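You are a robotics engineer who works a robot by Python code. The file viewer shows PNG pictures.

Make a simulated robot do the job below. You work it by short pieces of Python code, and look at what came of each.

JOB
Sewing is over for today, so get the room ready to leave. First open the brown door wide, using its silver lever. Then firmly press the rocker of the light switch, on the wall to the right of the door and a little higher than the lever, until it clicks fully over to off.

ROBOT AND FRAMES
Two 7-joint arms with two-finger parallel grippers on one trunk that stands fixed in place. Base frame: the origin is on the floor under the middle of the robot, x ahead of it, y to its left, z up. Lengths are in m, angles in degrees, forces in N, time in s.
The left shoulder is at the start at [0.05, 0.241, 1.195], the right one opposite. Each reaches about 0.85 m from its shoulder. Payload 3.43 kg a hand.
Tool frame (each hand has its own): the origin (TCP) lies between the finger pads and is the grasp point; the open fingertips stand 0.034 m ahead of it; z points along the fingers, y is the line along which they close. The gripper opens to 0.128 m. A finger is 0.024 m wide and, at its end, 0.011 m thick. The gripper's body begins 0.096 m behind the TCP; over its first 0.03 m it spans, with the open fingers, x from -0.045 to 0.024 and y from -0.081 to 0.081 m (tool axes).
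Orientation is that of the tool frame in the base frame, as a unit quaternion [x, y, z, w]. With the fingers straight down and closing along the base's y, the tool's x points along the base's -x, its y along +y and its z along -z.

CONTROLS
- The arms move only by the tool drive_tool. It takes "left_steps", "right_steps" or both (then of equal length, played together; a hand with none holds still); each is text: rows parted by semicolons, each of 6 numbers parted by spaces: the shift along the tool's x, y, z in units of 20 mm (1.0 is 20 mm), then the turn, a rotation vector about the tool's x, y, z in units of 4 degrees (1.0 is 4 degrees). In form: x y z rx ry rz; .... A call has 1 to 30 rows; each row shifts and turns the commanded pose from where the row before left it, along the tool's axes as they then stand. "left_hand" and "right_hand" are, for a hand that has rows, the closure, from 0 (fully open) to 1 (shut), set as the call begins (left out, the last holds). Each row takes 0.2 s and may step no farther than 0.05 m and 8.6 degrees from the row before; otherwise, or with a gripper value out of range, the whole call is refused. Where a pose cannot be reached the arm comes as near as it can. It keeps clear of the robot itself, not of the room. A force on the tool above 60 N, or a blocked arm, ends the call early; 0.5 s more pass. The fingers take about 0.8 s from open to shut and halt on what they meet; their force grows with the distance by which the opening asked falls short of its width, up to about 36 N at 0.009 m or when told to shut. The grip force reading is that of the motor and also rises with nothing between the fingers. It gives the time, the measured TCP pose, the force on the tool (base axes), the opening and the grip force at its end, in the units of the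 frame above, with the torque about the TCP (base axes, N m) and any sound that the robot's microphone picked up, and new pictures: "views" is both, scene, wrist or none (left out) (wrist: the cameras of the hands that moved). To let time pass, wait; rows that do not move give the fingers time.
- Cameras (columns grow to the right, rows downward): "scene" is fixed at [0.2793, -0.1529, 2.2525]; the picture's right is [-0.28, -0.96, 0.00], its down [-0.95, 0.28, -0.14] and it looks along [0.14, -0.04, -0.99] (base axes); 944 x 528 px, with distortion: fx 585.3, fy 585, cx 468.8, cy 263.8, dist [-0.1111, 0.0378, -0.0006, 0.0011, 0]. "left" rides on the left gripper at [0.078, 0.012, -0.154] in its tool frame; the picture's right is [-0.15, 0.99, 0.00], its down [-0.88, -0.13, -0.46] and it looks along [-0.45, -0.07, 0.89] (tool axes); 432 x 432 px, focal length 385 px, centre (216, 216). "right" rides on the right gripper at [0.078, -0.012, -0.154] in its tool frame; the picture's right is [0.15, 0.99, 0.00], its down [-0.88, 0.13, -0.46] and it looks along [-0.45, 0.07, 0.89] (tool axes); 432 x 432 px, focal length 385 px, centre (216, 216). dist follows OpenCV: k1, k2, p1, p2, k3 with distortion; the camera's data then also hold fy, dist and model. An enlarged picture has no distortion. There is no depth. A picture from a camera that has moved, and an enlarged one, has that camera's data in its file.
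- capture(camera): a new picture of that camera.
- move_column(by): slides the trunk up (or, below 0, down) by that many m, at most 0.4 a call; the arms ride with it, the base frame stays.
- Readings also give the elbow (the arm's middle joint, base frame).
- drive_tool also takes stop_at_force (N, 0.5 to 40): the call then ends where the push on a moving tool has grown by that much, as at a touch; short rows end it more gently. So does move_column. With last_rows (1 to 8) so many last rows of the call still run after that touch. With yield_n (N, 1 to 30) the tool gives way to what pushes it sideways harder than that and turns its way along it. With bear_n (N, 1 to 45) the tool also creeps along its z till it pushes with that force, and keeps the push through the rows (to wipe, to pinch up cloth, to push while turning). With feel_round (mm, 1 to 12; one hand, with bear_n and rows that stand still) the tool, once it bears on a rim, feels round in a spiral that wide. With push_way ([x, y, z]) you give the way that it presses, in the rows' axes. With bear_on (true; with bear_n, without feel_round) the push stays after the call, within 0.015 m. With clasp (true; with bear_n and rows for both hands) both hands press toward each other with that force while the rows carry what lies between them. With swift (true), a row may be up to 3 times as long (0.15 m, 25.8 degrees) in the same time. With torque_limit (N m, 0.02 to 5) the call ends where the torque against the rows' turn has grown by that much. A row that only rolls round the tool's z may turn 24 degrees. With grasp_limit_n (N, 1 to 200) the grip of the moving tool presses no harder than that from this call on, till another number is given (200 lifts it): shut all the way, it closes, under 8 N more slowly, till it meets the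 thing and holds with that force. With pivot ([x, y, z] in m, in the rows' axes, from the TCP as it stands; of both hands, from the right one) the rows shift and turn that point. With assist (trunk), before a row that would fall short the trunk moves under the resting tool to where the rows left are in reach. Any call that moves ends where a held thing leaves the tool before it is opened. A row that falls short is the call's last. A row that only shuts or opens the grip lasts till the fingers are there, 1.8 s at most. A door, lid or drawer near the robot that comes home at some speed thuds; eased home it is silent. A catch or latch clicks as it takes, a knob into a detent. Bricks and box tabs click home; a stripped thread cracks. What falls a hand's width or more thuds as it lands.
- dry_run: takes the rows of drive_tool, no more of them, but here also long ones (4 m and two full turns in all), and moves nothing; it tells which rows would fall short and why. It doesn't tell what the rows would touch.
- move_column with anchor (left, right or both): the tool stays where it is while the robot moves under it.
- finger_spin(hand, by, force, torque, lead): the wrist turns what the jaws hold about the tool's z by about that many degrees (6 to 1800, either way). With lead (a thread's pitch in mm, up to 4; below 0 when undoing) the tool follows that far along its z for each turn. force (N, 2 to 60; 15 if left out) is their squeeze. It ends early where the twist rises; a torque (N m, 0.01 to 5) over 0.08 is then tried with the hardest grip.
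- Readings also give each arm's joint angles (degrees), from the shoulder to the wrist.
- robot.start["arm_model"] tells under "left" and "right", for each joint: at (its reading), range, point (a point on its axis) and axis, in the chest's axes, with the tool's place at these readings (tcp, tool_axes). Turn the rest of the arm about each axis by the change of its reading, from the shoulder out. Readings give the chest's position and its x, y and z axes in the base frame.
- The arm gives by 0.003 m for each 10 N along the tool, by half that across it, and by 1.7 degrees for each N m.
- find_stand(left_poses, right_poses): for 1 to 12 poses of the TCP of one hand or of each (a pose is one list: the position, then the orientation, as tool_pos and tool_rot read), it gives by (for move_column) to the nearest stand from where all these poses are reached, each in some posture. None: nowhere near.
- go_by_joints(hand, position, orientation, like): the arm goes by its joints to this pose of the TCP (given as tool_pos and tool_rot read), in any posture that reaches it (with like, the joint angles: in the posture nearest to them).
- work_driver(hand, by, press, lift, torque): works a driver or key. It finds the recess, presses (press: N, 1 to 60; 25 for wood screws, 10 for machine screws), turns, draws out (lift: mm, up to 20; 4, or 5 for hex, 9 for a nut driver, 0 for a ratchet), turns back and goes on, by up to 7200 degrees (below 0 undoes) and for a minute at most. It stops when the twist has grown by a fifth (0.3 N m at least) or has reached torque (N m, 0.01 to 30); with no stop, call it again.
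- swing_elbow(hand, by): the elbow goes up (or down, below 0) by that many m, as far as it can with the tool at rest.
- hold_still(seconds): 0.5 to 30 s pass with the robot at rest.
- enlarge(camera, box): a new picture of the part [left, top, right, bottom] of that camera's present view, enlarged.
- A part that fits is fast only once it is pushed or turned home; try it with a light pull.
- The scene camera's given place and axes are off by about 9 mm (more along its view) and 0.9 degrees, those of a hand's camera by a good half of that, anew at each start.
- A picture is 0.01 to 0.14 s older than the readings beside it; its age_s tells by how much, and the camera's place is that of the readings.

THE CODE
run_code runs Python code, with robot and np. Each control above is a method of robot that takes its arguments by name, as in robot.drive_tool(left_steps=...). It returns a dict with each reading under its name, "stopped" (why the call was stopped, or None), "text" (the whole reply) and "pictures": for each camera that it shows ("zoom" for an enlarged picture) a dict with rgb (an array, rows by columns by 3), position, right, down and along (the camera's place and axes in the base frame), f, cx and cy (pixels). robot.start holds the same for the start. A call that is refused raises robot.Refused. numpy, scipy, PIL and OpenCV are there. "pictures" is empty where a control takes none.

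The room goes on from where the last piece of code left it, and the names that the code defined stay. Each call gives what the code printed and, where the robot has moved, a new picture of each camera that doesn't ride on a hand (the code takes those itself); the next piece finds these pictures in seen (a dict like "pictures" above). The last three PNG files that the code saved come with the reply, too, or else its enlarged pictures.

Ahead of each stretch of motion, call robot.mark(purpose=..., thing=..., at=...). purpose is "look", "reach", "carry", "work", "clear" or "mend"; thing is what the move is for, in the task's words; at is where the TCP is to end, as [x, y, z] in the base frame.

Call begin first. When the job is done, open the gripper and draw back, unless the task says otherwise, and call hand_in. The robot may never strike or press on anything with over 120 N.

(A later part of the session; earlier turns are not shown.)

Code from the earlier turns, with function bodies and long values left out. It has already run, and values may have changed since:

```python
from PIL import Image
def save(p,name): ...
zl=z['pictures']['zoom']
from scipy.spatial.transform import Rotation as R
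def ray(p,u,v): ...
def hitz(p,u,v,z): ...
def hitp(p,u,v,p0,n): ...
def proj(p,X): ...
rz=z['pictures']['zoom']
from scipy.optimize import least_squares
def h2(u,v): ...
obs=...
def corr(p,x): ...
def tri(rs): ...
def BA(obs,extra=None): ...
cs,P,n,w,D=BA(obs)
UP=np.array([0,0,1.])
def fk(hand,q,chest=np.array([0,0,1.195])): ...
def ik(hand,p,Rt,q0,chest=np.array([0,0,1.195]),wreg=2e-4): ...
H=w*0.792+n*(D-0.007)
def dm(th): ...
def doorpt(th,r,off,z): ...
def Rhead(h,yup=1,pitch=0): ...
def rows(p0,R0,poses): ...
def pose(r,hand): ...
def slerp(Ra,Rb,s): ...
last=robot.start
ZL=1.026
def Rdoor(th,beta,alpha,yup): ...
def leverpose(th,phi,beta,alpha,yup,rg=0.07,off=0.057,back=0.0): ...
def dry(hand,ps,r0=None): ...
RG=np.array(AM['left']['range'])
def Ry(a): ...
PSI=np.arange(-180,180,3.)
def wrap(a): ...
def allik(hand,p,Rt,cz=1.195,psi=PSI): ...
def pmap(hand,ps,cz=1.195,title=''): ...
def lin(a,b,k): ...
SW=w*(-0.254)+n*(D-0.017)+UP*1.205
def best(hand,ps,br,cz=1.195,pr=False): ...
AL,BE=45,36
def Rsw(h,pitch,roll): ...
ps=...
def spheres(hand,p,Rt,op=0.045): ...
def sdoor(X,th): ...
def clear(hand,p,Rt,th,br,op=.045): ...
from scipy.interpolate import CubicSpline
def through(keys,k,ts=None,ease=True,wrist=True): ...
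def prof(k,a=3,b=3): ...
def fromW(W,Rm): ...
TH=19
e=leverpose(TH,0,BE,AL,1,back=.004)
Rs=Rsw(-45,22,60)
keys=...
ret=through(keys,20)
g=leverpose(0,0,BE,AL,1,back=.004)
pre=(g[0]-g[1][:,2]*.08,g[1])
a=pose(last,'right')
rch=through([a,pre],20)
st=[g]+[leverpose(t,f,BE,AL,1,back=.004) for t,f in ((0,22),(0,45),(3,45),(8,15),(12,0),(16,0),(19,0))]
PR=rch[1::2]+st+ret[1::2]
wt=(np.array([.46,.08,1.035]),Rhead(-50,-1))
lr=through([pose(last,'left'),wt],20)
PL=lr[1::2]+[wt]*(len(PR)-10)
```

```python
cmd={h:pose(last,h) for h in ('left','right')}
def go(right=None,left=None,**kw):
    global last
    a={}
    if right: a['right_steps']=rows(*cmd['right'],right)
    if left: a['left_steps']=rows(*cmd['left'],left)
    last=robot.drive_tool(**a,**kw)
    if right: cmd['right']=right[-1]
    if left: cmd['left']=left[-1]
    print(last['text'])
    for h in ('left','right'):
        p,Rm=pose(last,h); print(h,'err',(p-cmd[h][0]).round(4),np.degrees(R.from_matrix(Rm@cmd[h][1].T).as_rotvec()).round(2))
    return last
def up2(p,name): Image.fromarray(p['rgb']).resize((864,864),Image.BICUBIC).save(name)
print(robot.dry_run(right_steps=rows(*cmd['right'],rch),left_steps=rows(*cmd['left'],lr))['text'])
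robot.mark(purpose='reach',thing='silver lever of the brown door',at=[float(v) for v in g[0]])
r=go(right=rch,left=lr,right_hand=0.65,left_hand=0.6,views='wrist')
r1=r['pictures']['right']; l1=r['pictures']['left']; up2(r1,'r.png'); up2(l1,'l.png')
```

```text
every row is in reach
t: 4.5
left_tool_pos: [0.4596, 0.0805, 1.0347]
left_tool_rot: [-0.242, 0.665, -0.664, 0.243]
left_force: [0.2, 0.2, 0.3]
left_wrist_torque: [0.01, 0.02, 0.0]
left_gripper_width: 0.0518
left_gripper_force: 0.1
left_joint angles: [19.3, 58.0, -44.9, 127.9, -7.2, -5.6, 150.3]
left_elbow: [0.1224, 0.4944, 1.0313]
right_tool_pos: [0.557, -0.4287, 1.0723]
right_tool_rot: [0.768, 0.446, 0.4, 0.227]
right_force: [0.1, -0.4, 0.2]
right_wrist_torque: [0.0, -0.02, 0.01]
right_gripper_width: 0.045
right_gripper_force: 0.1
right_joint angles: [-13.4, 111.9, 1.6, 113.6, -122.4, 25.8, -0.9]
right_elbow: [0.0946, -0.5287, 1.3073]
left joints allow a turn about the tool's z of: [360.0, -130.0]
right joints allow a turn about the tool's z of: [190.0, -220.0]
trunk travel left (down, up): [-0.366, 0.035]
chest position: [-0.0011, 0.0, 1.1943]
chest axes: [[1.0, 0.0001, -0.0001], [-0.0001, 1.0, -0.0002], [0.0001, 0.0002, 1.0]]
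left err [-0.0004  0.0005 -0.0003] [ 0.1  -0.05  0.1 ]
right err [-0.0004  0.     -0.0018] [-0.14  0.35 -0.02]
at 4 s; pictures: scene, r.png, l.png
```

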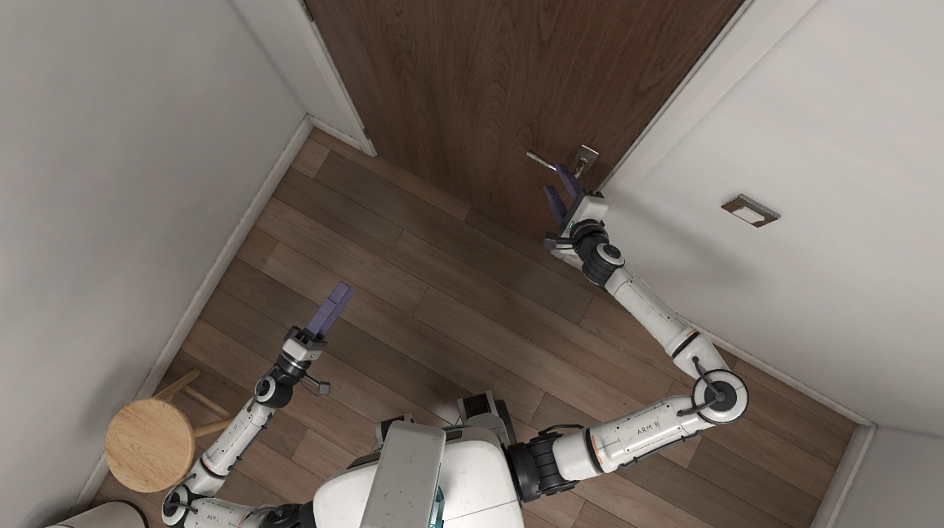

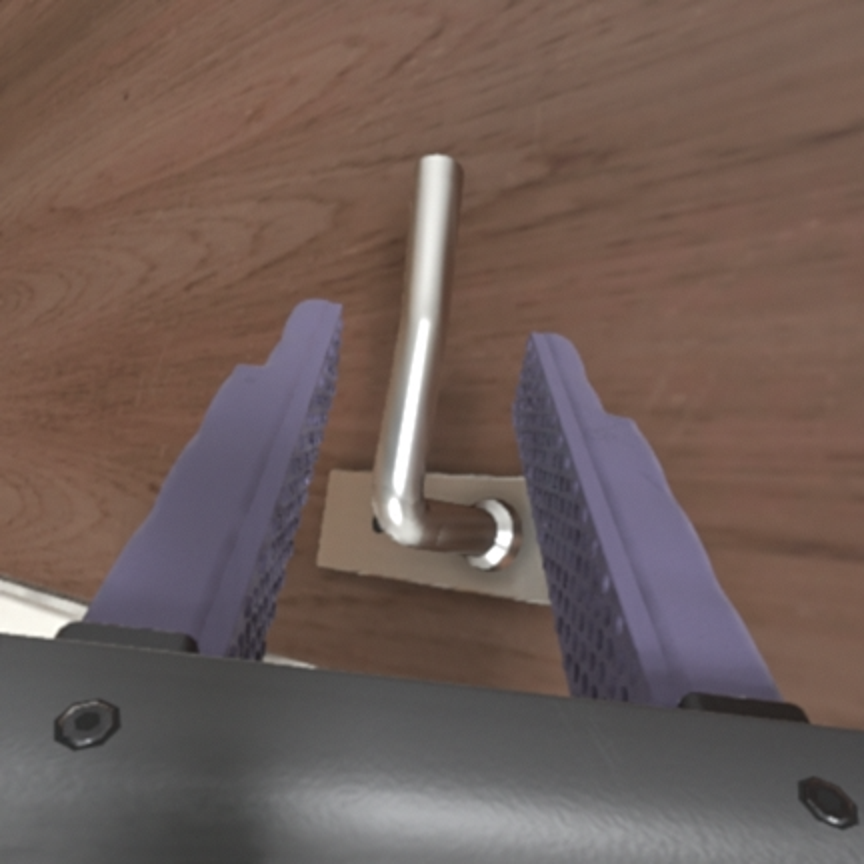

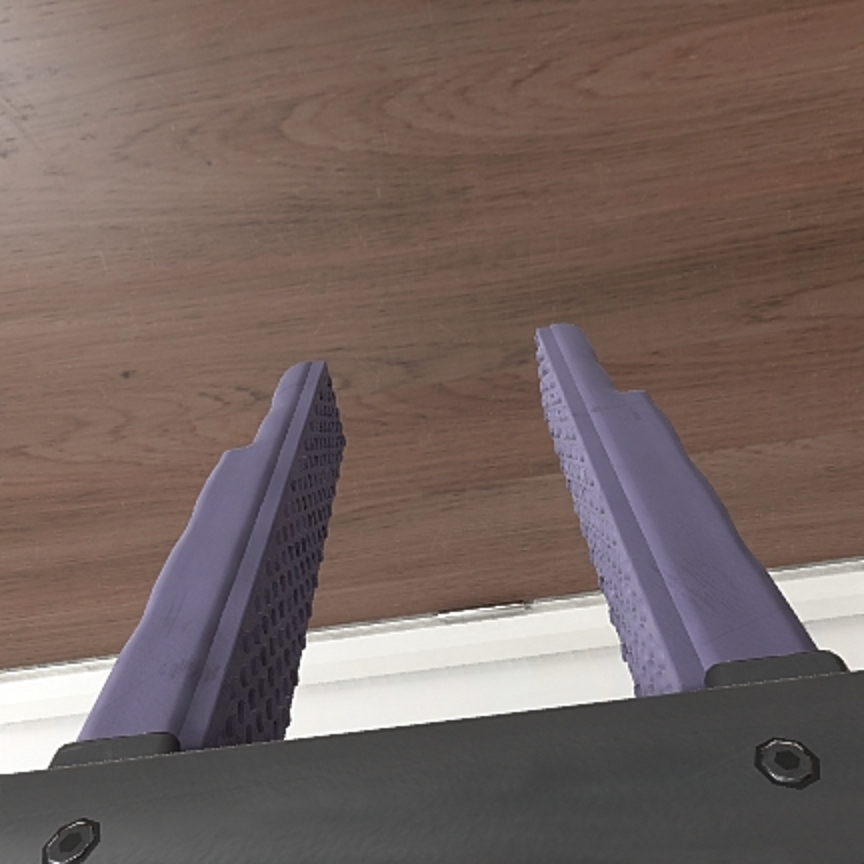

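```python
obs['pl_bl'].append(('r',r1,*h2(329,470))); obs['pl_br'].append(('r',r1,*h2(317,566)))
obs['tip'].append(('r',r1,*h2(441,163))); obs['elbow'].append(('r',r1,*h2(404,520)))
obs['kink']=[('s',zl,360,293),('r',rz,*h2(592,513)),('r',r1,*h2(427,320))]
obs['rose']=[('s',zl,535,268),('r',rz,*h2(290,428)),('r',r1,*h2(481,531))]
cs,P,n2,w2,D2=BA(obs)
rc=corr(r1,cs['r']); pt,Rt=pose(last,'right')
for sg in (1,-1):
    for x in (.012,-.012): print(sg,x,proj(rc,pt+Rt@np.array([x,sg*.0225,.034]))*2+.5, proj(r1,pt+Rt@np.array([x,sg*.0225,.034]))*2+.5)
for k in ('tip','kink','elbow','rose'): print(k,Rt.T@(P[k]-pt))
print('dia',45/2/384.7*((P['kink']-rc['position'])@rc['along']))
lc=corr(l1,cs['l']); print('hinge',hitp(lc,*h2(440,613),n2*(D2-.006),n2),hitp(lc,*h2(530,604),n2*(D2-.006),n2))
```

```text
cost 19.70734134506689 145
[ 0.0007 -0.0047 -0.0096] [ 0.0048 -0.2016 -0.2818]
[0.0025 0.0016 0.0044] [-0.2417  0.0825 -0.2979]
[ 0.0006 -0.0019  0.0006] [0.5563 0.1806 0.5701]
angle 44.92568852382447 D 0.7987857909301063 [0.0045 0.0029]
A [ 0.7697 -0.2628  0.0003] w 0.3594 n -0.0692 [0.0037 0.0033 0.001 ]
B [ 0.8036 -0.0285 -0.0002] w 0.5489 n -0.2111 [0.0042 0.0035 0.001 ]
C [0.7046 0.071  0.0001] w 0.5490 n -0.3514 [0.0043 0.0036 0.001 ]
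D [ 1.2053  0.1729 -0.0002] w 0.9754 n -0.0700 [0.0055 0.0043 0.001 ]
E [1.1057 0.2719 0.0001] w 0.9749 n -0.2105 [0.0055 0.0043 0.001 ]
F [ 1.3219  0.2163 -0.0001] w 1.0887 n -0.0184 [0.006  0.0046 0.001 ]
G [ 0.5626 -0.0696 -0.    ] w 0.3492 n -0.3522 [0.0039 0.0035 0.001 ]
H [ 0.4649  0.0281 -0.    ] w 0.3490 n -0.4904 [0.0042 0.0037 0.001 ]
I [ 0.555  -0.5587  0.    ] w -0.0015 n -0.0113 [0.0033 0.0032 0.001 ]
J [ 0.5193 -0.5896 -0.    ] w -0.0487 n -0.0146 [0.0033 0.0034 0.001 ]
K [ 1.1287 -0.0035  0.0001] w 0.7967 n 0.0007 [0.0048 0.0039 0.001 ]
pl_bl [ 0.6273 -0.4964  0.9351] w 0.0935 n -0.0043 [0.0028 0.0017 0.004 ]
pl_br [ 0.5983 -0.525   0.9348] w 0.0529 n -0.0045 [0.0025 0.0018 0.004 ]
pl_tr [ 0.5991 -0.5249  1.0828] w 0.0535 n -0.0041 [0.0027 0.0017 0.0036]
tip [ 0.6598 -0.393   1.023 ] w 0.1897 n -0.0546 [0.004  0.0015 0.0045]
elbow [ 0.5766 -0.4742  1.0281] w 0.0733 n -0.0559 [0.0033 0.002  0.0046]
h1 [ 1.1232 -0.0013  0.297 ] w 0.7944 n -0.0047 [0.0064 0.0036 0.0081]
kink [ 0.6174 -0.4299  1.0301] w 0.1335 n -0.0584 [0.0029 0.0014 0.0038]
rose [ 0.6084 -0.5058  1.0232] w 0.0736 n -0.0110 [0.0026 0.0017 0.0036]
1 0.012 [518.2289 334.5905] [526.5047 345.787 ]
1 -0.012 [500.2341 418.6631] [508.9545 427.7257]
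-1 0.012 [341.1263 308.8694] [353.4623 321.7334]
-1 -0.012 [332.3531 395.5882] [344.6654 406.0973]
tip [ 0.0397 -0.0008  0.1127]
kink [-0.0014  0.0013  0.0737]
elbow [-0.0521  0.0014  0.0411]
rose [-0.0725  0.0298  0.0697]
dia 0.013728645133603761
hinge [ 1.118  -0.0046  1.0911] [ 1.1204 -0.0022  0.9961]
at 4 s; pictures: none, as the robot has not moved
```

```python
pl,Rl_=pose(last,'left')
known=[('r',r1,pt+Rt@np.array([.012,0,.034]),h2(437,319.5)),('r',r1,pt+Rt@np.array([-.012,0,.034]),h2(424,401)),
       ('l',l1,pl+Rl_@np.array([.012,0,.034]),h2((326+536)/2,(361+329)/2))]
def BA2(obs,known):
    names=list(obs)
    X0=[hitz(*obs[k][0][1:],0) if len(k)==1 else tri([ray(*o[1:]) for o in obs[k]]) for k in names]
    def res(x):
        cs=dict(s=x[:6],r=x[6:12],l=x[12:18]); r=[]
        r+=list(cs['s']/np.array([.006,.006,.012,.01,.01,.01]))
        for c in 'rl': r+=list(cs[c]/np.array([.003,.003,.005,.006,.006,.006]))
        P=dict(zip(names,x[20:].reshape(-1,3)))
        a,dd=x[18:20]; nn=np.array([np.sin(a),-np.cos(a),0])
        for k in names:
            for c,pp,u,v in obs[k]:
                sig=max(1.0,pp['f']/1100)*(2.5 if k in('tip','elbow','kink','rose') else 1)
                r+=list((proj(corr(pp,cs[c]),P[k])-[u,v])/sig)
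            if len(k)==1: r.append(P[k][2]/.001)
            if k.startswith('pl_'): r.append((P[k]@nn-dd+.004)/.002)
        for c,pp,X,uv in known: r+=list((proj(corr(pp,cs[c]),X)-uv)/np.array([1.,2.5]))
        r.append((P['K']@nn-dd)/.002); r.append((P['I']@nn-dd+.0115)/.002)
        r.append((P['A']-P['D'])@nn/.001); r.append((P['B']-P['E'])@nn/.001); r.append((P['C']-P['G'])@nn/.001)
        for k in ('tip','kink','elbow'): r.append((P[k][2]-P['rose'][2])/.001)
        return np.array(r)
    s=least_squares(res,np.r_[np.zeros(18),np.radians(44.6),.795,np.ravel(X0)],x_scale=0.01); x=s.x
    a,dd=x[18:20]; nn=np.array([np.sin(a),-np.cos(a),0]); ww=np.array([np.cos(a),np.sin(a),0])
    print('cost',s.cost,len(s.fun),'angle',np.degrees(a),'D',dd)
    for i in range(3): print(x[6*i:6*i+3],np.degrees(x[6*i+3:6*i+6]))
    P=dict(zip(names,x[20:].reshape(-1,3)))
    for k in names:
        if len(k)>1 or k in 'IK': print(k,P[k],'w %.4f n %.4f'%(P[k]@ww,P[k]@nn-dd))
    return dict(s=x[:6],r=x[6:12],l=x[12:18]),P,nn,ww,dd
cs,P,n,w,D=BA2(obs,known)
for k in ('tip','kink','elbow','rose'): print(k,Rt.T@(P[k]-pt))
lc=corr(l1,cs['l']); print('hinge',hitp(lc,*h2(485,609),n*(D-.006),n)@w)
```

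```text
cost 20.479337086656486 154 angle 44.96453259047144 D 0.7992858519356438
[ 0.0008 -0.0053 -0.0073] [-0.0133 -0.1948 -0.3048]
[0.0006 0.0019 0.0076] [-0.2002  0.155  -0.268 ]
[-0.0018 -0.0014  0.0021] [0.5955 0.253  0.5691]
I [ 0.5551 -0.5586 -0.    ] w -0.0019 n -0.0118
K [ 1.1278 -0.0039  0.0001] w 0.7952 n 0.0004
pl_bl [ 0.6278 -0.4969  0.933 ] w 0.0931 n -0.0041
pl_br [ 0.599  -0.5254  0.9325] w 0.0525 n -0.0042
pl_tr [ 0.5996 -0.5253  1.0807] w 0.0530 n -0.0039
tip [ 0.6584 -0.3934  1.0227] w 0.1878 n -0.0557
elbow [ 0.5792 -0.476   1.023 ] w 0.0734 n -0.0532
h1 [ 1.1229 -0.0017  0.2957] w 0.7933 n -0.0045
kink [ 0.6219 -0.432   1.0231] w 0.1348 n -0.0542
rose [ 0.6075 -0.5053  1.0229] w 0.0727 n -0.0125
tip [ 0.0388 -0.0016  0.1117]
kink [-0.0048 -0.0004  0.0814]
elbow [-0.055   0.      0.0461]
rose [-0.0725  0.0288  0.0691]
hinge 0.7893158069846492
at 4 s; pictures: none, as the robot has not moved
```

```python
H=w*0.792+n*(D-0.007); RS=0.792-0.0728; ZL=1.0245
def LP(th,phi): return leverpose(th,phi,BE,AL,1,rg=0.075,off=0.055,back=.004)
g=LP(0,0); a=cmd['right']
ps=[(a[0]+(g[0]-a[0])*s,slerp(a[1],g[1],s)) for s in (.15,.4,.65,.85,.95,1)]
robot.mark(purpose='reach',thing='silver lever of the brown door',at=[float(v) for v in g[0]])
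r=go(right=ps)
if r['stopped'] is None and np.linalg.norm(r['right_force'])<4:
    r=go(right=[g],right_hand=1.0,views='wrist'); r2=r['pictures']['right']; up2(r2,'r.png')
```

```text
t: 6.2
left_tool_pos: [0.4601, 0.0798, 1.036]
left_tool_rot: [-0.244, 0.665, -0.663, 0.243]
left_force: [0.0, 0.9, 0.2]
left_wrist_torque: [0.03, 0.0, 0.01]
left_gripper_width: 0.0518
left_gripper_force: 0.0
left_joint angles: [19.2, 57.9, -44.9, 128.1, -7.2, -5.9, 150.2]
left_elbow: [0.1221, 0.494, 1.0314]
right_tool_pos: [0.6301, -0.4216, 1.0254]
right_tool_rot: [0.767, 0.447, 0.4, 0.226]
right_force: [-0.1, -0.1, -0.4]
right_wrist_torque: [-0.01, 0.03, 0.0]
right_gripper_width: 0.045
right_gripper_force: 0.1
right_joint angles: [-46.1, 119.5, 24.3, 98.7, -132.5, 19.9, 12.1]
right_elbow: [0.1759, -0.5085, 1.2931]
right joints allow a turn about the tool's z of: [180.0, -230.0]
trunk travel left (down, up): [-0.366, 0.035]
chest position: [-0.0012, -0.0002, 1.1943]
chest axes: [[1.0, 0.0, 0.0001], [0.0, 1.0, 0.0], [-0.0001, 0.0, 1.0]]
left err [ 0.0001 -0.0002  0.001 ] [0.12 0.13 0.28]
right err [ 0.0028  0.0006 -0.0014] [-0.12  0.38  0.11]
t: 7.0
left_tool_pos: [0.46, 0.0799, 1.036]
left_tool_rot: [-0.244, 0.665, -0.663, 0.243]
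left_force: [0.3, -0.6, -1.1]
left_mean force: [-0.16, -0.09, 0.26]
left_wrist_torque: [0.02, -0.01, 0.0]
left_gripper_width: 0.0518
left_gripper_force: 0.0
left_joint angles: [19.2, 57.9, -44.8, 128.0, -7.2, -5.9, 150.2]
left_elbow: [0.1212, 0.4969, 1.0318]
right_tool_pos: [0.6273, -0.4202, 1.0248]
right_tool_rot: [0.766, 0.453, 0.397, 0.225]
right_force: [-1.7, 0.2, 0.6]
right_mean force: [-0.74, -0.19, 0.27]
right_wrist_torque: [-0.16, 0.34, 0.35]
right_gripper_width: 0.0156
right_gripper_force: 36.2
right_joint angles: [-45.2, 120.4, 22.9, 98.5, -130.8, 19.0, 10.7]
right_elbow: [0.1794, -0.5083, 1.2991]
right joints allow a turn about the tool's z of: [180.0, -230.0]
trunk travel left (down, up): [-0.366, 0.035]
chest position: [-0.0014, -0.0001, 1.1943]
chest axes: [[1.0, 0.0, 0.0002], [0.0, 1.0, -0.0001], [-0.0002, 0.0001, 1.0]]
left err [ 0.     -0.0001  0.001 ] [0.12 0.13 0.28]
right err [ 0.     0.002 -0.002] [-0.49  0.8   0.66]
at 7 s; pictures: scene, r.png
```

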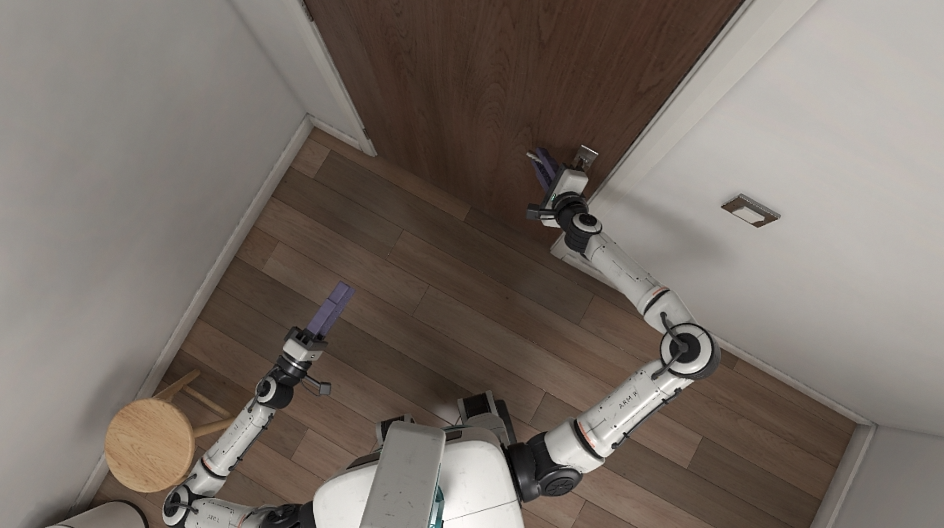

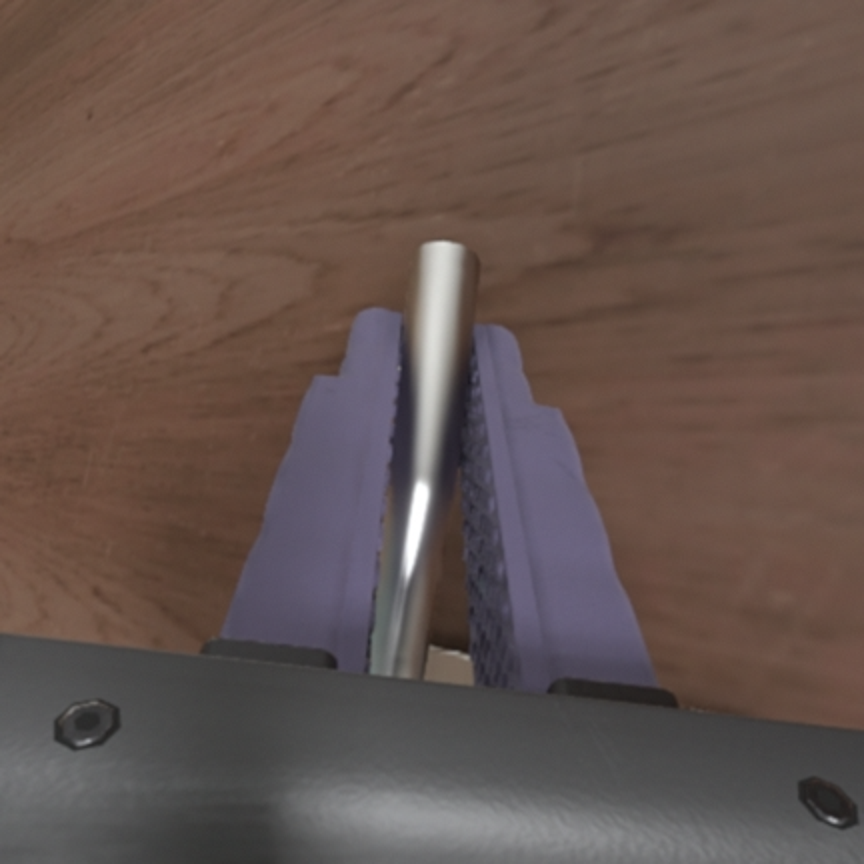

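```python
robot.mark(purpose='work',thing='silver lever of the brown door',at=[float(v) for v in LP(0,40)[0]])
r=go(right=[LP(0,f) for f in (3,9,15,21,26)])
```

```text
t: 8.4
left_tool_pos: [0.4604, 0.0803, 1.0357]
left_tool_rot: [-0.244, 0.665, -0.663, 0.243]
left_force: [-0.3, 0.4, -0.2]
left_wrist_torque: [-0.04, 0.04, -0.01]
left_gripper_width: 0.0518
left_gripper_force: 0.1
left_joint angles: [19.0, 57.8, -44.8, 127.9, -7.3, -5.8, 150.1]
left_elbow: [0.1212, 0.4969, 1.0318]
right_tool_pos: [0.6234, -0.4235, 0.9941]
right_tool_rot: [0.774, 0.538, 0.201, 0.268]
right_force: [4.3, 5.1, 0.5]
right_wrist_torque: [0.14, 0.12, 0.23]
right_gripper_width: 0.0156
right_gripper_force: 36.1
right_joint angles: [-48.0, 138.3, 18.8, 91.8, -101.7, 30.9, -14.3]
right_elbow: [0.2375, -0.4404, 1.3397]
right joints allow a turn about the tool's z of: [190.0, -160.0]
trunk travel left (down, up): [-0.366, 0.035]
chest position: [0.0008, 0.0003, 1.1965]
chest axes: [[1.0, 0.0, -0.0004], [0.0, 1.0, -0.0007], [0.0004, 0.0007, 1.0]]
left err [0.0004 0.0003 0.0007] [0.12 0.13 0.28]
right err [ 0.0006  0.0032 -0.0006] [0.33 0.26 0.55]
at 8 s; pictures: scene
```

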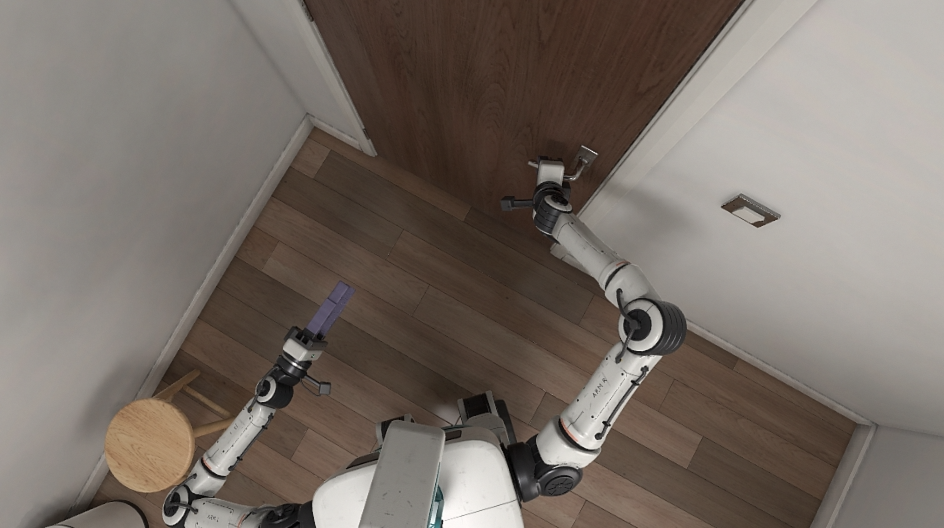

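```python
ps=[LP(0,f) for f in np.arange(29,47.1,3)]
print(robot.dry_run(right_steps=rows(*cmd['right'],ps))['text'])
r=go(right=ps,stop_at_force=8,views='wrist'); up2(r['pictures']['right'],'r.png')
def lever_state(r,th=0):
    p,Rm=pose(r,'right'); d,m=dm(th); rv=R.from_matrix(Rm@LP(th,0)[1].T).as_rotvec(); phi=np.degrees(rv@m)
    F=np.array(r['right_force']); T=np.array(r['right_wrist_torque']); sp=doorpt(th,RS,.055,1.023)
    q=p+Rm[:,2]*.004-sp
    print('phi',phi,'phi pos',np.degrees(np.arctan2(-q[2],-q@d)),'rad',np.hypot(q[2],q@d),'off',q@m,'spindle torque',(np.cross(p-sp,F)+T)@m,'F d,m,z',F@d,F@m,F[2],'hinge torque',(np.cross(p-H,F)+T)[2])
    return phi
phi=lever_state(r)
z=robot.enlarge(camera='scene',box=[500,110,660,230]); save(z['pictures']['zoom'],'z1.png')
```

```text
every row is in reach
t: 10.8
left_tool_pos: [0.4601, 0.08, 1.0359]
left_tool_rot: [-0.244, 0.665, -0.663, 0.243]
left_force: [0.2, 0.7, 0.6]
left_wrist_torque: [0.01, 0.0, -0.02]
left_gripper_width: 0.0518
left_gripper_force: 0.0
left_joint angles: [19.2, 57.9, -44.9, 128.1, -7.2, -6.0, 150.2]
left_elbow: [0.1195, 0.4963, 1.0343]
right_tool_pos: [0.6174, -0.4305, 0.9763]
right_tool_rot: [0.754, 0.578, 0.058, 0.308]
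right_force: [0.8, 2.3, -0.1]
right_wrist_torque: [0.02, -0.31, -0.16]
right_gripper_width: 0.0155
right_gripper_force: 35.7
right_joint angles: [-56.5, 142.4, 28.2, 85.7, -100.2, 49.7, -24.3]
right_elbow: [0.2677, -0.4216, 1.3219]
right joints allow a turn about the tool's z of: [200.0, -140.0]
trunk travel left (down, up): [-0.366, 0.035]
chest position: [-0.0011, -0.0005, 1.1942]
chest axes: [[1.0, 0.0, -0.0001], [0.0, 1.0, -0.0003], [0.0001, 0.0003, 1.0]]
stopped in row 7 (right hand): the force on the tool changed by as much as was asked; the commanded pose now lies on the row's line, as far along as the tool got
left err [ 0.0001 -0.      0.0009] [0.12 0.13 0.28]
right err [0.0053 0.0069 0.0034] [ 1.29 -3.5   0.23]
phi 43.60677129677425 phi pos 39.78165415564756 rad 0.07800853336290901 off 0.0010141522058264242 spindle torque -0.32982760627850377 F d,m,z -2.191374028619139 1.0620168862562989 -0.1 hinge torque -0.9728920130891475
at 11 s; pictures: scene, r.png, z1.png
```

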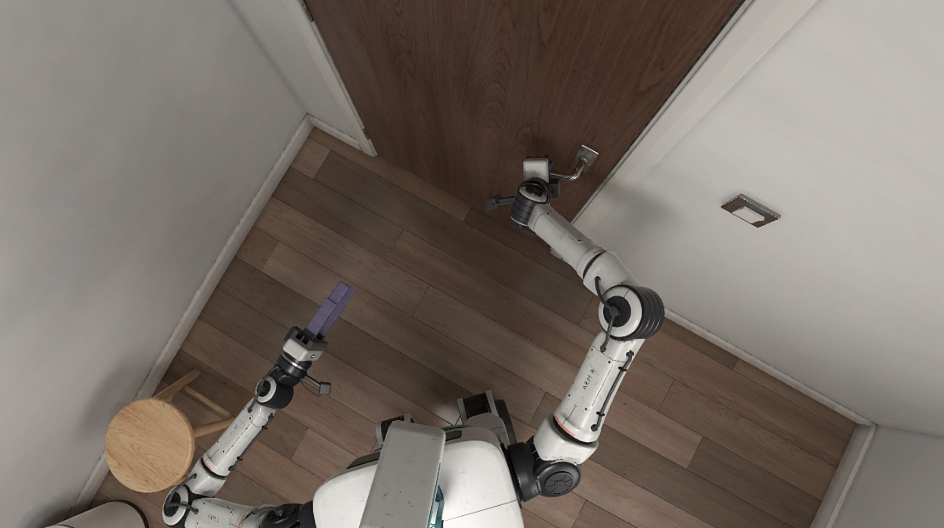

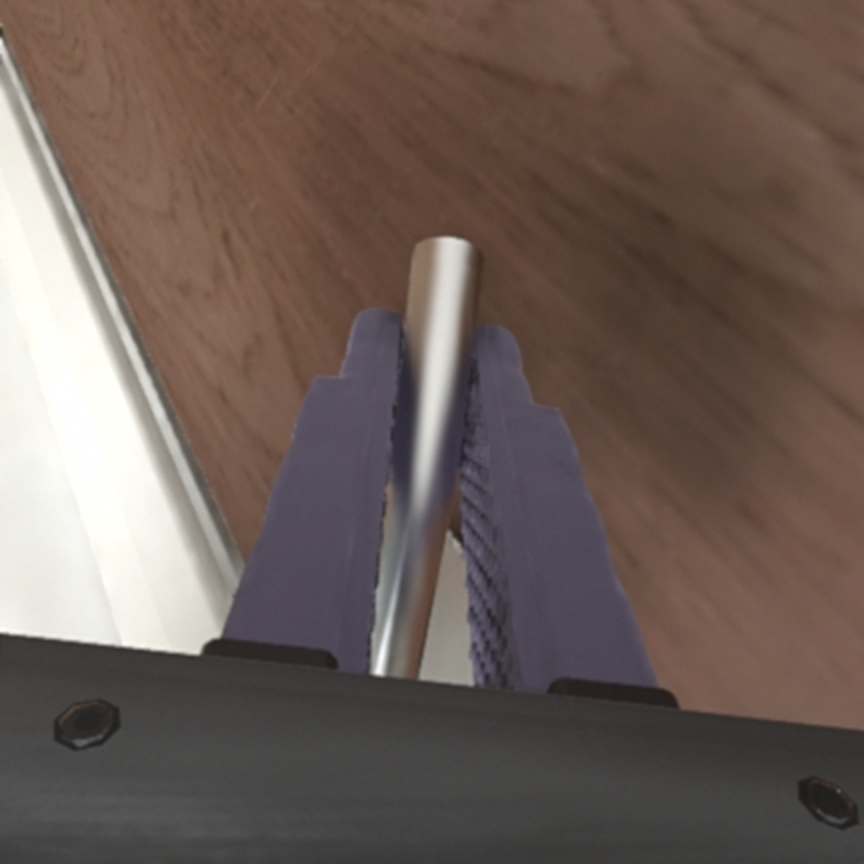

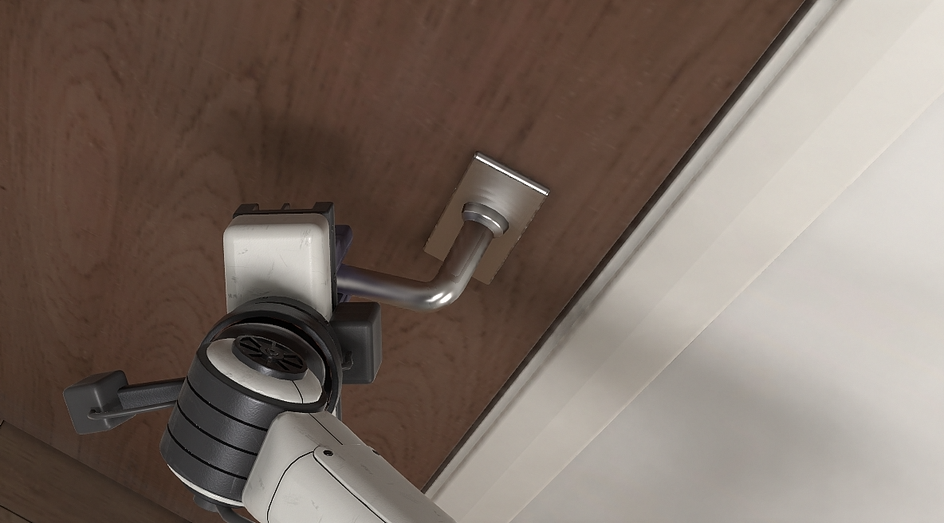

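```python
cmd['right']=pose(last,'right'); down=cmd['right']
def swing(ps,th):
    Rz=R.from_euler('z',-th,degrees=True).as_matrix(); return (H+Rz@(ps[0]-H),Rz@ps[1])
ps=[swing(down,t) for t in (0.4,1.0,1.7,2.4)]
robot.mark(purpose='work',thing='brown door, by its silver lever',at=[float(v) for v in LP(TH,0)[0]])
r=go(right=ps,stop_at_force=22)
lever_state(r,2.4)
z=robot.enlarge(camera='scene',box=[500,110,660,230]); save(z['pictures']['zoom'],'z1.png')
```

```text
t: 12.3
left_tool_pos: [0.4602, 0.0802, 1.0358]
left_tool_rot: [-0.244, 0.665, -0.663, 0.243]
left_force: [-0.2, -0.2, 0.1]
left_wrist_torque: [-0.01, -0.01, 0.0]
left_gripper_width: 0.0518
left_gripper_force: 0.1
left_joint angles: [19.3, 57.9, -44.9, 128.1, -7.1, -6.0, 150.2]
left_elbow: [0.1195, 0.4963, 1.0343]
right_tool_pos: [0.601, -0.4094, 0.9765]
right_tool_rot: [0.766, 0.56, 0.053, 0.31]
right_force: [2.9, 2.4, 0.1]
right_wrist_torque: [-0.05, -0.22, -0.38]
right_gripper_width: 0.0155
right_gripper_force: 36.6
right_joint angles: [-56.2, 141.7, 31.3, 91.2, -104.1, 55.3, -16.8]
right_elbow: [0.267, -0.425, 1.3175]
right joints allow a turn about the tool's z of: [190.0, -150.0]
trunk travel left (down, up): [-0.366, 0.035]
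chest position: [-0.001, -0.0002, 1.1941]
chest axes: [[1.0, 0.0, -0.0002], [0.0, 1.0, -0.0005], [0.0002, 0.0005, 1.0]]
left err [0.0002 0.0002 0.0008] [0.12 0.13 0.28]
right err [ 0.0011 -0.0003  0.0002] [ 0.03 -0.26 -0.14]
phi 43.39644830234113 phi pos 39.37260951582057 rad 0.07835939388367126 off -1.7913867736567614e-05 spindle torque -0.3090638565367864 F d,m,z -3.759304678387893 -0.1939802439706124 0.1 hinge torque -0.44155865363699365
at 12 s; pictures: scene, z1.png
```

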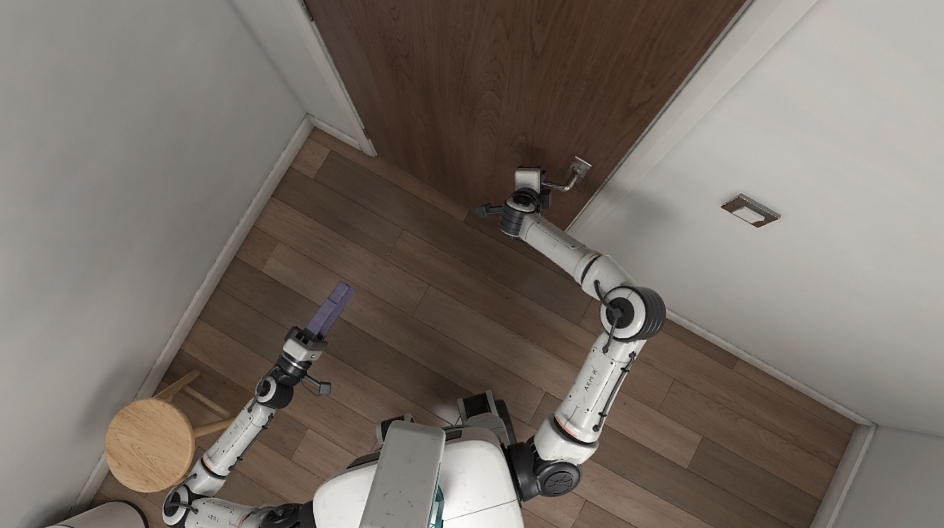

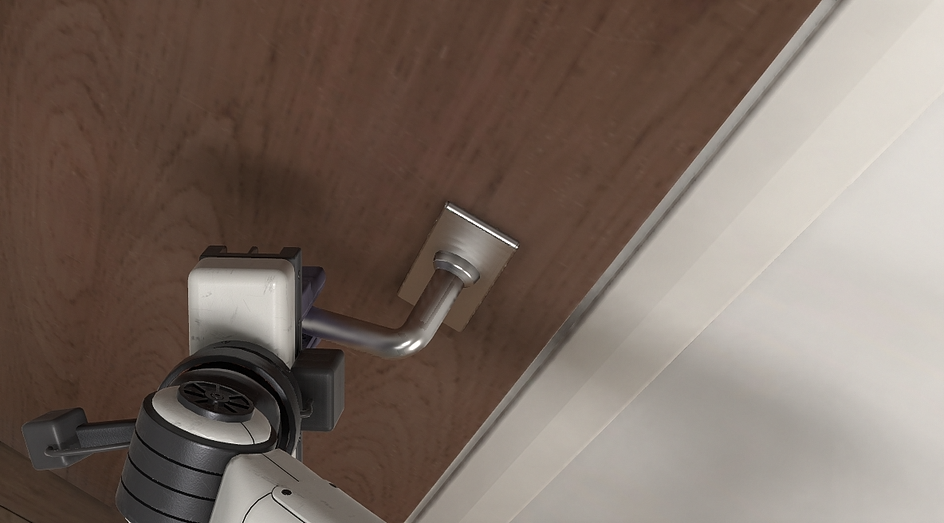

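```python
ref=LP(0,43.6); dP=down[0]-ref[0]; dR=R.from_matrix(down[1]@ref[1].T).as_rotvec()
def LP2(th,phi):
    p,Rm=LP(0,phi); s=phi/43.6
    return swing((p+dP*s+(1-s)*w*0.001,R.from_rotvec(dR*s).as_matrix()@Rm),th)
ths=2.4+(TH-2.4)*prof(14,3,4)
phis=43.6*(1-np.r_[0,0,prof(10,2,3),1,1])
print(ths,phis)
ps=[LP2(t,f) for t,f in zip(ths,phis)]
t=robot.dry_run(right_steps=rows(*cmd['right'],ps))['text']; print(t)
if t.startswith('every'):
    r=go(right=ps,views='wrist'); lever_state(r,TH); r3=r['pictures']['right']; up2(r3,'r.png')
    z=robot.enlarge(camera='scene',box=[440,150,680,310]); z19=z['pictures']['zoom']; save(z19,'z1.png')
    l2=robot.capture(camera='left')['pictures']['left']; up2(l2,'l.png')
```

```text
[ 2.8812  3.8435  5.287   6.7304  8.1739  9.6174 11.0609 12.5043 13.9478
 15.3913 16.8348 17.9174 18.6391 19.    ] [43.6    43.6    41.0353 35.9059 30.7765 25.6471 20.5176 15.3882 10.2588
  5.1294  1.7098  0.      0.      0.    ]
every row is in reach
t: 15.4
left_tool_pos: [0.4607, 0.08, 1.0341]
left_tool_rot: [-0.244, 0.665, -0.663, 0.242]
left_force: [0.3, 0.1, -0.5]
left_wrist_torque: [0.01, -0.01, -0.01]
left_gripper_width: 0.0518
left_gripper_force: 0.0
left_joint angles: [19.2, 57.9, -44.8, 128.1, -7.2, -6.0, 150.2]
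left_elbow: [0.1195, 0.4963, 1.0343]
right_tool_pos: [0.5194, -0.2403, 1.0259]
right_tool_rot: [0.832, 0.321, 0.346, 0.29]
right_force: [6.0, 3.3, -6.2]
right_wrist_torque: [-0.34, 0.49, -0.06]
right_gripper_width: 0.0156
right_gripper_force: 35.9
right_joint angles: [-55.3, 141.7, 44.5, 129.5, -136.9, 75.7, 59.8]
right_elbow: [0.267, -0.424, 1.3289]
right joints allow a turn about the tool's z of: [120.0, -230.0]
trunk travel left (down, up): [-0.366, 0.035]
chest position: [0.0005, 0.0002, 1.1956]
chest axes: [[1.0, 0.0, -0.0014], [0.0, 1.0, -0.0003], [0.0014, 0.0003, 1.0]]
heard: thud
left err [ 0.0007 -0.     -0.0009] [0.1  0.21 0.2 ]
right err [ 0.0016 -0.002  -0.0009] [-0.72  1.72  0.27]
phi 1.8633321350257475 phi pos -0.39867215582528953 rad 0.07646181199087018 off -0.002448295575052505 spindle torque 1.0691105095868683 F d,m,z -6.839179887913907 0.3400271470837661 -6.2 hinge torque -0.6064080318670027
at 15 s; pictures: scene, r.png, z1.png, l.png
```

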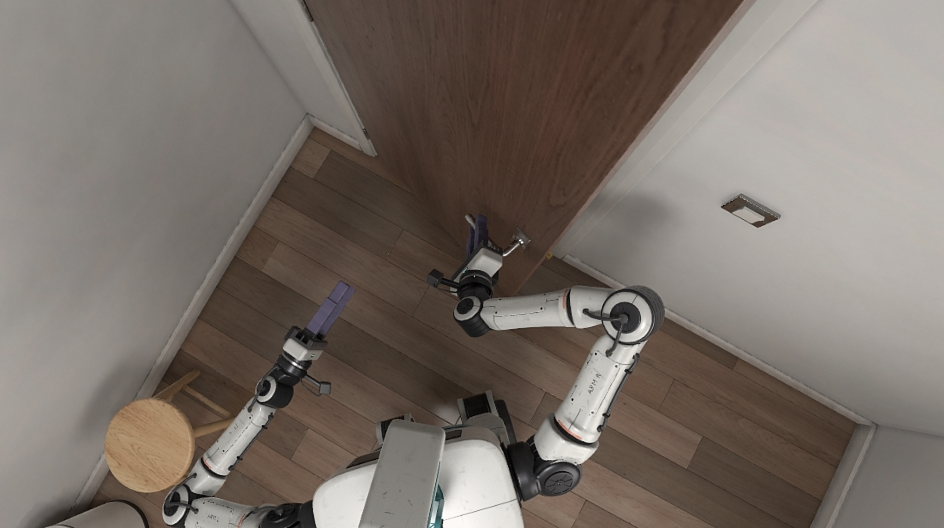

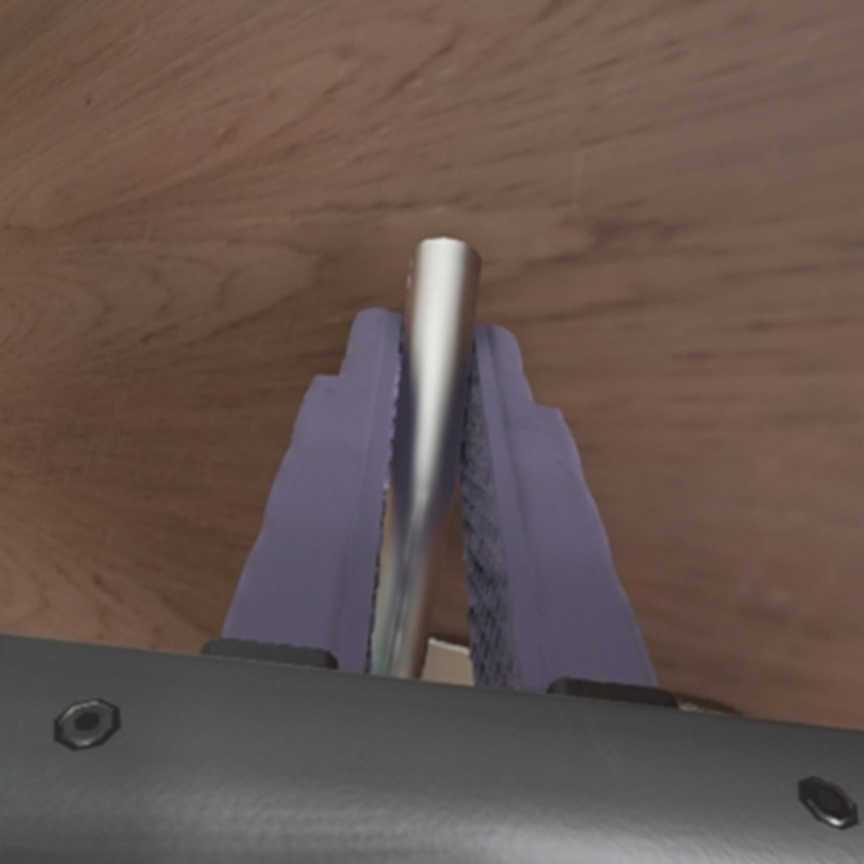

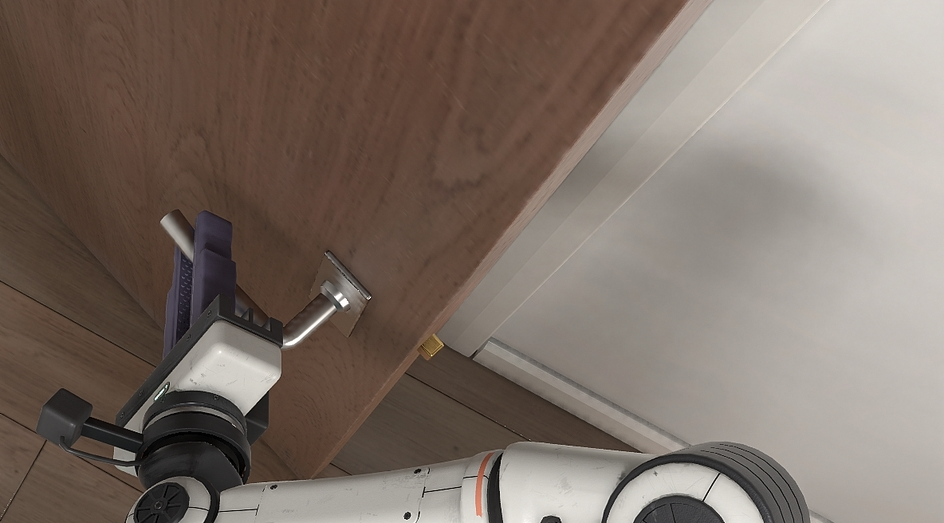

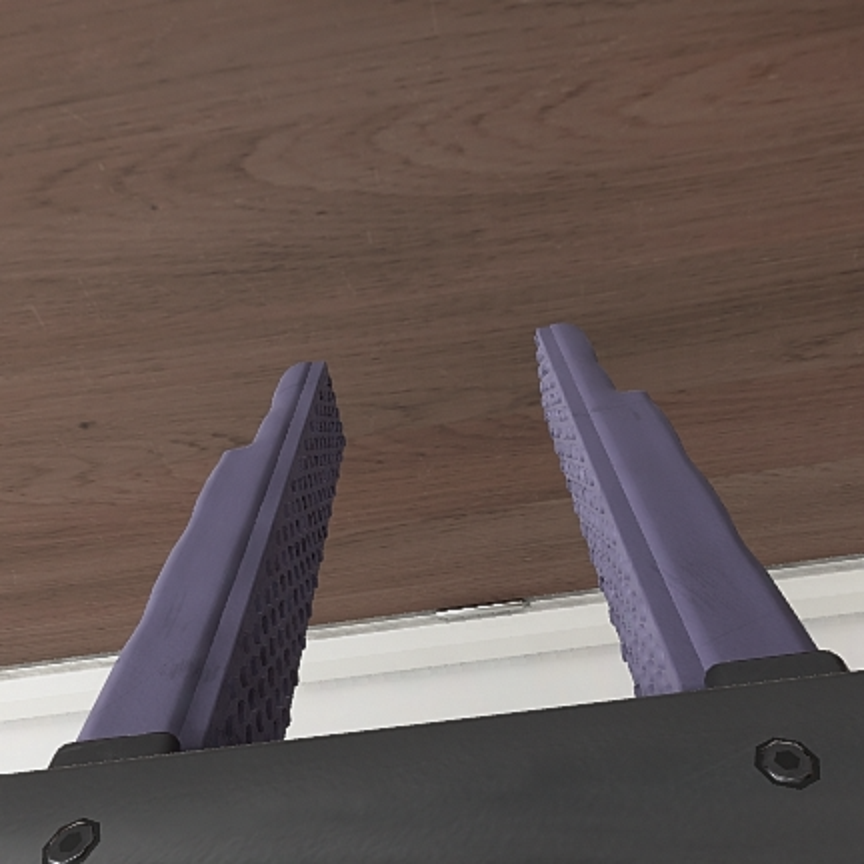

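```python
H=w*0.792+n*(D-0.009)
def doorpt(th,r,off,z):
    d,m=dm(th); return H+d*r+m*(off-0.009)+UP*z
def ang(p): v=p-H; return np.degrees(np.arctan2(v@(-n),v@(-w)))
th0=ang(pose(last,'right')[0])-ang(np.array([0.6273,-0.4202,0])); print('door',th0)
zc19=corr(z19,cs['s']); q=hitz(zc19,371,297,P['pl_tr'][2]); print('by picture',ang(q)-ang(P['pl_tr']),np.linalg.norm((q-H)[:2]),np.linalg.norm((P['pl_tr']-H)[:2]))
e=cmd['right']
keys=[e,(e[0]-e[1][:,2]*.04,e[1]),fromW((.255,-.225,1.35),Rsw(-25,62,48)),fromW((.19,-.41,1.385),Rsw(-39,52,64))]
ret=through(keys,14)
gl=(doorpt(th0,RS,.049,1.0235),Rhead(-42,-1)); lpre=(gl[0]+dm(th0)[1]*.065,gl[1])
la=[cmd['left']]*3+through([cmd['left'],lpre],11)
for (p_,R_),(pl_,Rl2) in zip(ret,la):
    A,ra=spheres('right',p_,R_); B,rb=spheres('left',pl_,Rl2)
    dmin=(np.linalg.norm(A[:,None]-B[None],axis=2)-ra[:,None]-rb[None]).min()
    print(p_.round(3),clear('right',p_,R_,th0,(1,1)),'hands %.3f'%dmin, (R_.T@(doorpt(th0,RS-.075,.055,1.023)-p_)).round(3))
def hd(t): return float(CubicSpline([18.8,30,40,50,60,70,80,89],[-42,-49,-54,-56,-54,-49,-43,-37])(t))
arc=[(doorpt(t,RS,.049,1.0235),Rhead(hd(t),-1)) for t in np.linspace(th0,89,15)]
print(robot.dry_run(right_steps=rows(*cmd['right'],ret+[ret[-1]]*15),left_steps=rows(*cmd['left'],la+arc))['text'])
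for t,(p_,R_) in zip(np.linspace(th0,89,15),arc): print(round(t),clear('left',p_,R_,t,(0,0),.016))
```

```text
door 18.673441686002672
by picture 18.50441409332765 0.738201138386072 0.7390345967928438
[ 0.505 -0.234  1.036] door 0.022(0) wall 0.210 forearm door 0.075 wall 0.233 psi 51..66 mg 7 q4 133 W [ 0.32 -0.17  1.17] hands 0.166 [-0.004  0.002  0.022]
[ 0.481 -0.227  1.054] door 0.039(0) wall 0.232 forearm door 0.085 wall 0.233 psi 51..69 mg 7 q4 137 W [ 0.3  -0.17  1.19] hands 0.176 [-0.003  0.002  0.053]
[ 0.449 -0.224  1.076] door 0.055(0) wall 0.256 forearm door 0.097 wall 0.230 psi 48..75 mg 2 q4 142 W [ 0.27 -0.16  1.22] hands 0.201 [0.007 0.001 0.091]
[ 0.421 -0.23   1.093] door 0.062(0) wall 0.272 forearm door 0.111 wall 0.232 psi 45..78 mg 1 q4 143 W [ 0.26 -0.17  1.26] hands 0.223 [0.029 0.002 0.12 ]
[ 0.396 -0.24   1.11 ] door 0.063(0) wall 0.283 forearm door 0.117 wall 0.231 psi 39..84 mg 2 q4 142 W [ 0.26 -0.18  1.29] hands 0.235 [ 0.057 -0.     0.141]
[ 0.373 -0.254  1.126] door 0.060(0) wall 0.290 forearm door 0.127 wall 0.237 psi 36..87 mg 4 q4 140 W [ 0.26 -0.2   1.32] hands 0.223 [ 0.087 -0.008  0.157]
[ 0.355 -0.272  1.142] door 0.054(0) wall 0.291 forearm door 0.128 wall 0.240 psi 36..93 mg 6 q4 138 W [ 0.25 -0.23  1.35] hands 0.216 [ 0.113 -0.027  0.17 ]
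[ 0.342 -0.296  1.156] door 0.052(0) wall 0.285 forearm door 0.131 wall 0.245 psi 39..99 mg 8 q4 136 W [ 0.25 -0.25  1.37] hands 0.216 [ 0.13  -0.059  0.179]
[ 0.332 -0.328  1.167] door 0.059(0) wall 0.271 forearm door 0.132 wall 0.259 psi 42..102 mg 9 q4 135 W [ 0.24 -0.28  1.38] hands 0.220 [ 0.136 -0.104  0.185]
[ 0.324 -0.365  1.176] door 0.054(13) wall 0.251 forearm door 0.132 wall 0.280 psi 48..105 mg 10 q4 134 W [ 0.23 -0.31  1.39] hands 0.228 [ 0.131 -0.158  0.186]
[ 0.318 -0.407  1.184] door 0.052(13) wall 0.227 forearm door 0.140 wall 0.306 psi 51..108 mg 10 q4 134 W [ 0.22 -0.34  1.39] hands 0.239 [ 0.115 -0.22   0.18 ]
[ 0.311 -0.453  1.191] door 0.072(13) wall 0.200 forearm door 0.155 wall 0.323 psi 57..114 mg 11 q4 133 W [ 0.2  -0.38  1.39] hands 0.254 [ 0.089 -0.284  0.166]
[ 0.306 -0.485  1.196] door 0.093(13) wall 0.182 forearm door 0.168 wall 0.314 psi 60..120 mg 12 q4 132 W [ 0.19 -0.4   1.39] hands 0.266 [ 0.068 -0.327  0.152]
[ 0.303 -0.501  1.199] door 0.104(13) wall 0.173 forearm door 0.175 wall 0.310 psi 63..120 mg 13 q4 131 W [ 0.19 -0.41  1.38] hands 0.272 [ 0.056 -0.348  0.143]
every row is in reach
19 door 0.014(0) wall 0.224 forearm door 0.212 wall 0.448 psi 57..177 mg 13 q4 88 W [ 0.28 -0.12  1.02]
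24 door 0.014(0) wall 0.282 forearm door 0.209 wall 0.506 psi 39..177 mg 24 q4 104 W [ 0.27 -0.06  1.02]
29 door 0.014(0) wall 0.337 forearm door 0.207 wall 0.560 psi 27..177 mg 27 q4 117 W [0.26 0.01 1.02]
34 door 0.015(0) wall 0.389 forearm door 0.204 wall 0.611 psi 39..177 mg 18 q4 126 W [0.26 0.08 1.02]
39 door 0.015(0) wall 0.438 forearm door 0.200 wall 0.659 psi 51..177 mg 12 q4 132 W [0.26 0.15 1.02]
44 door 0.016(0) wall 0.483 forearm door 0.196 wall 0.703 psi 57..177 mg 10 q4 134 W [0.26 0.22 1.02]
49 door 0.017(0) wall 0.524 forearm door 0.190 wall 0.743 psi 60..177 mg 12 q4 132 W [0.27 0.28 1.02]
54 door 0.018(0) wall 0.561 forearm door 0.180 wall 0.780 psi 66..177 mg 17 q4 127 W [0.28 0.35 1.02]
59 door 0.020(0) wall 0.593 forearm door 0.164 wall 0.813 psi 69..177 mg 24 q4 120 W [0.29 0.4  1.02]
64 door 0.022(0) wall 0.620 forearm door 0.148 wall 0.841 psi 69..177 mg 33 q4 111 W [0.31 0.46 1.02]
69 door 0.024(0) wall 0.641 forearm door 0.136 wall 0.865 psi 69..177 mg 43 q4 101 W [0.32 0.51 1.02]
74 door 0.027(0) wall 0.658 forearm door 0.128 wall 0.882 psi 63..177 mg 46 q4 88 W [0.35 0.56 1.02]
79 door 0.030(0) wall 0.670 forearm door 0.120 wall 0.888 psi 54..177 mg 44 q4 74 W [0.37 0.6  1.02]
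84 door 0.033(0) wall 0.675 forearm door 0.114 wall 0.889 psi 42..177 mg 41 q4 55 W [0.41 0.64 1.02]
89 door 0.027(3) wall 0.676 forearm door 0.107 wall 0.885 psi 27..177 mg 20 q4 22 W [0.44 0.67 1.02]
at 15 s; pictures: scene
```

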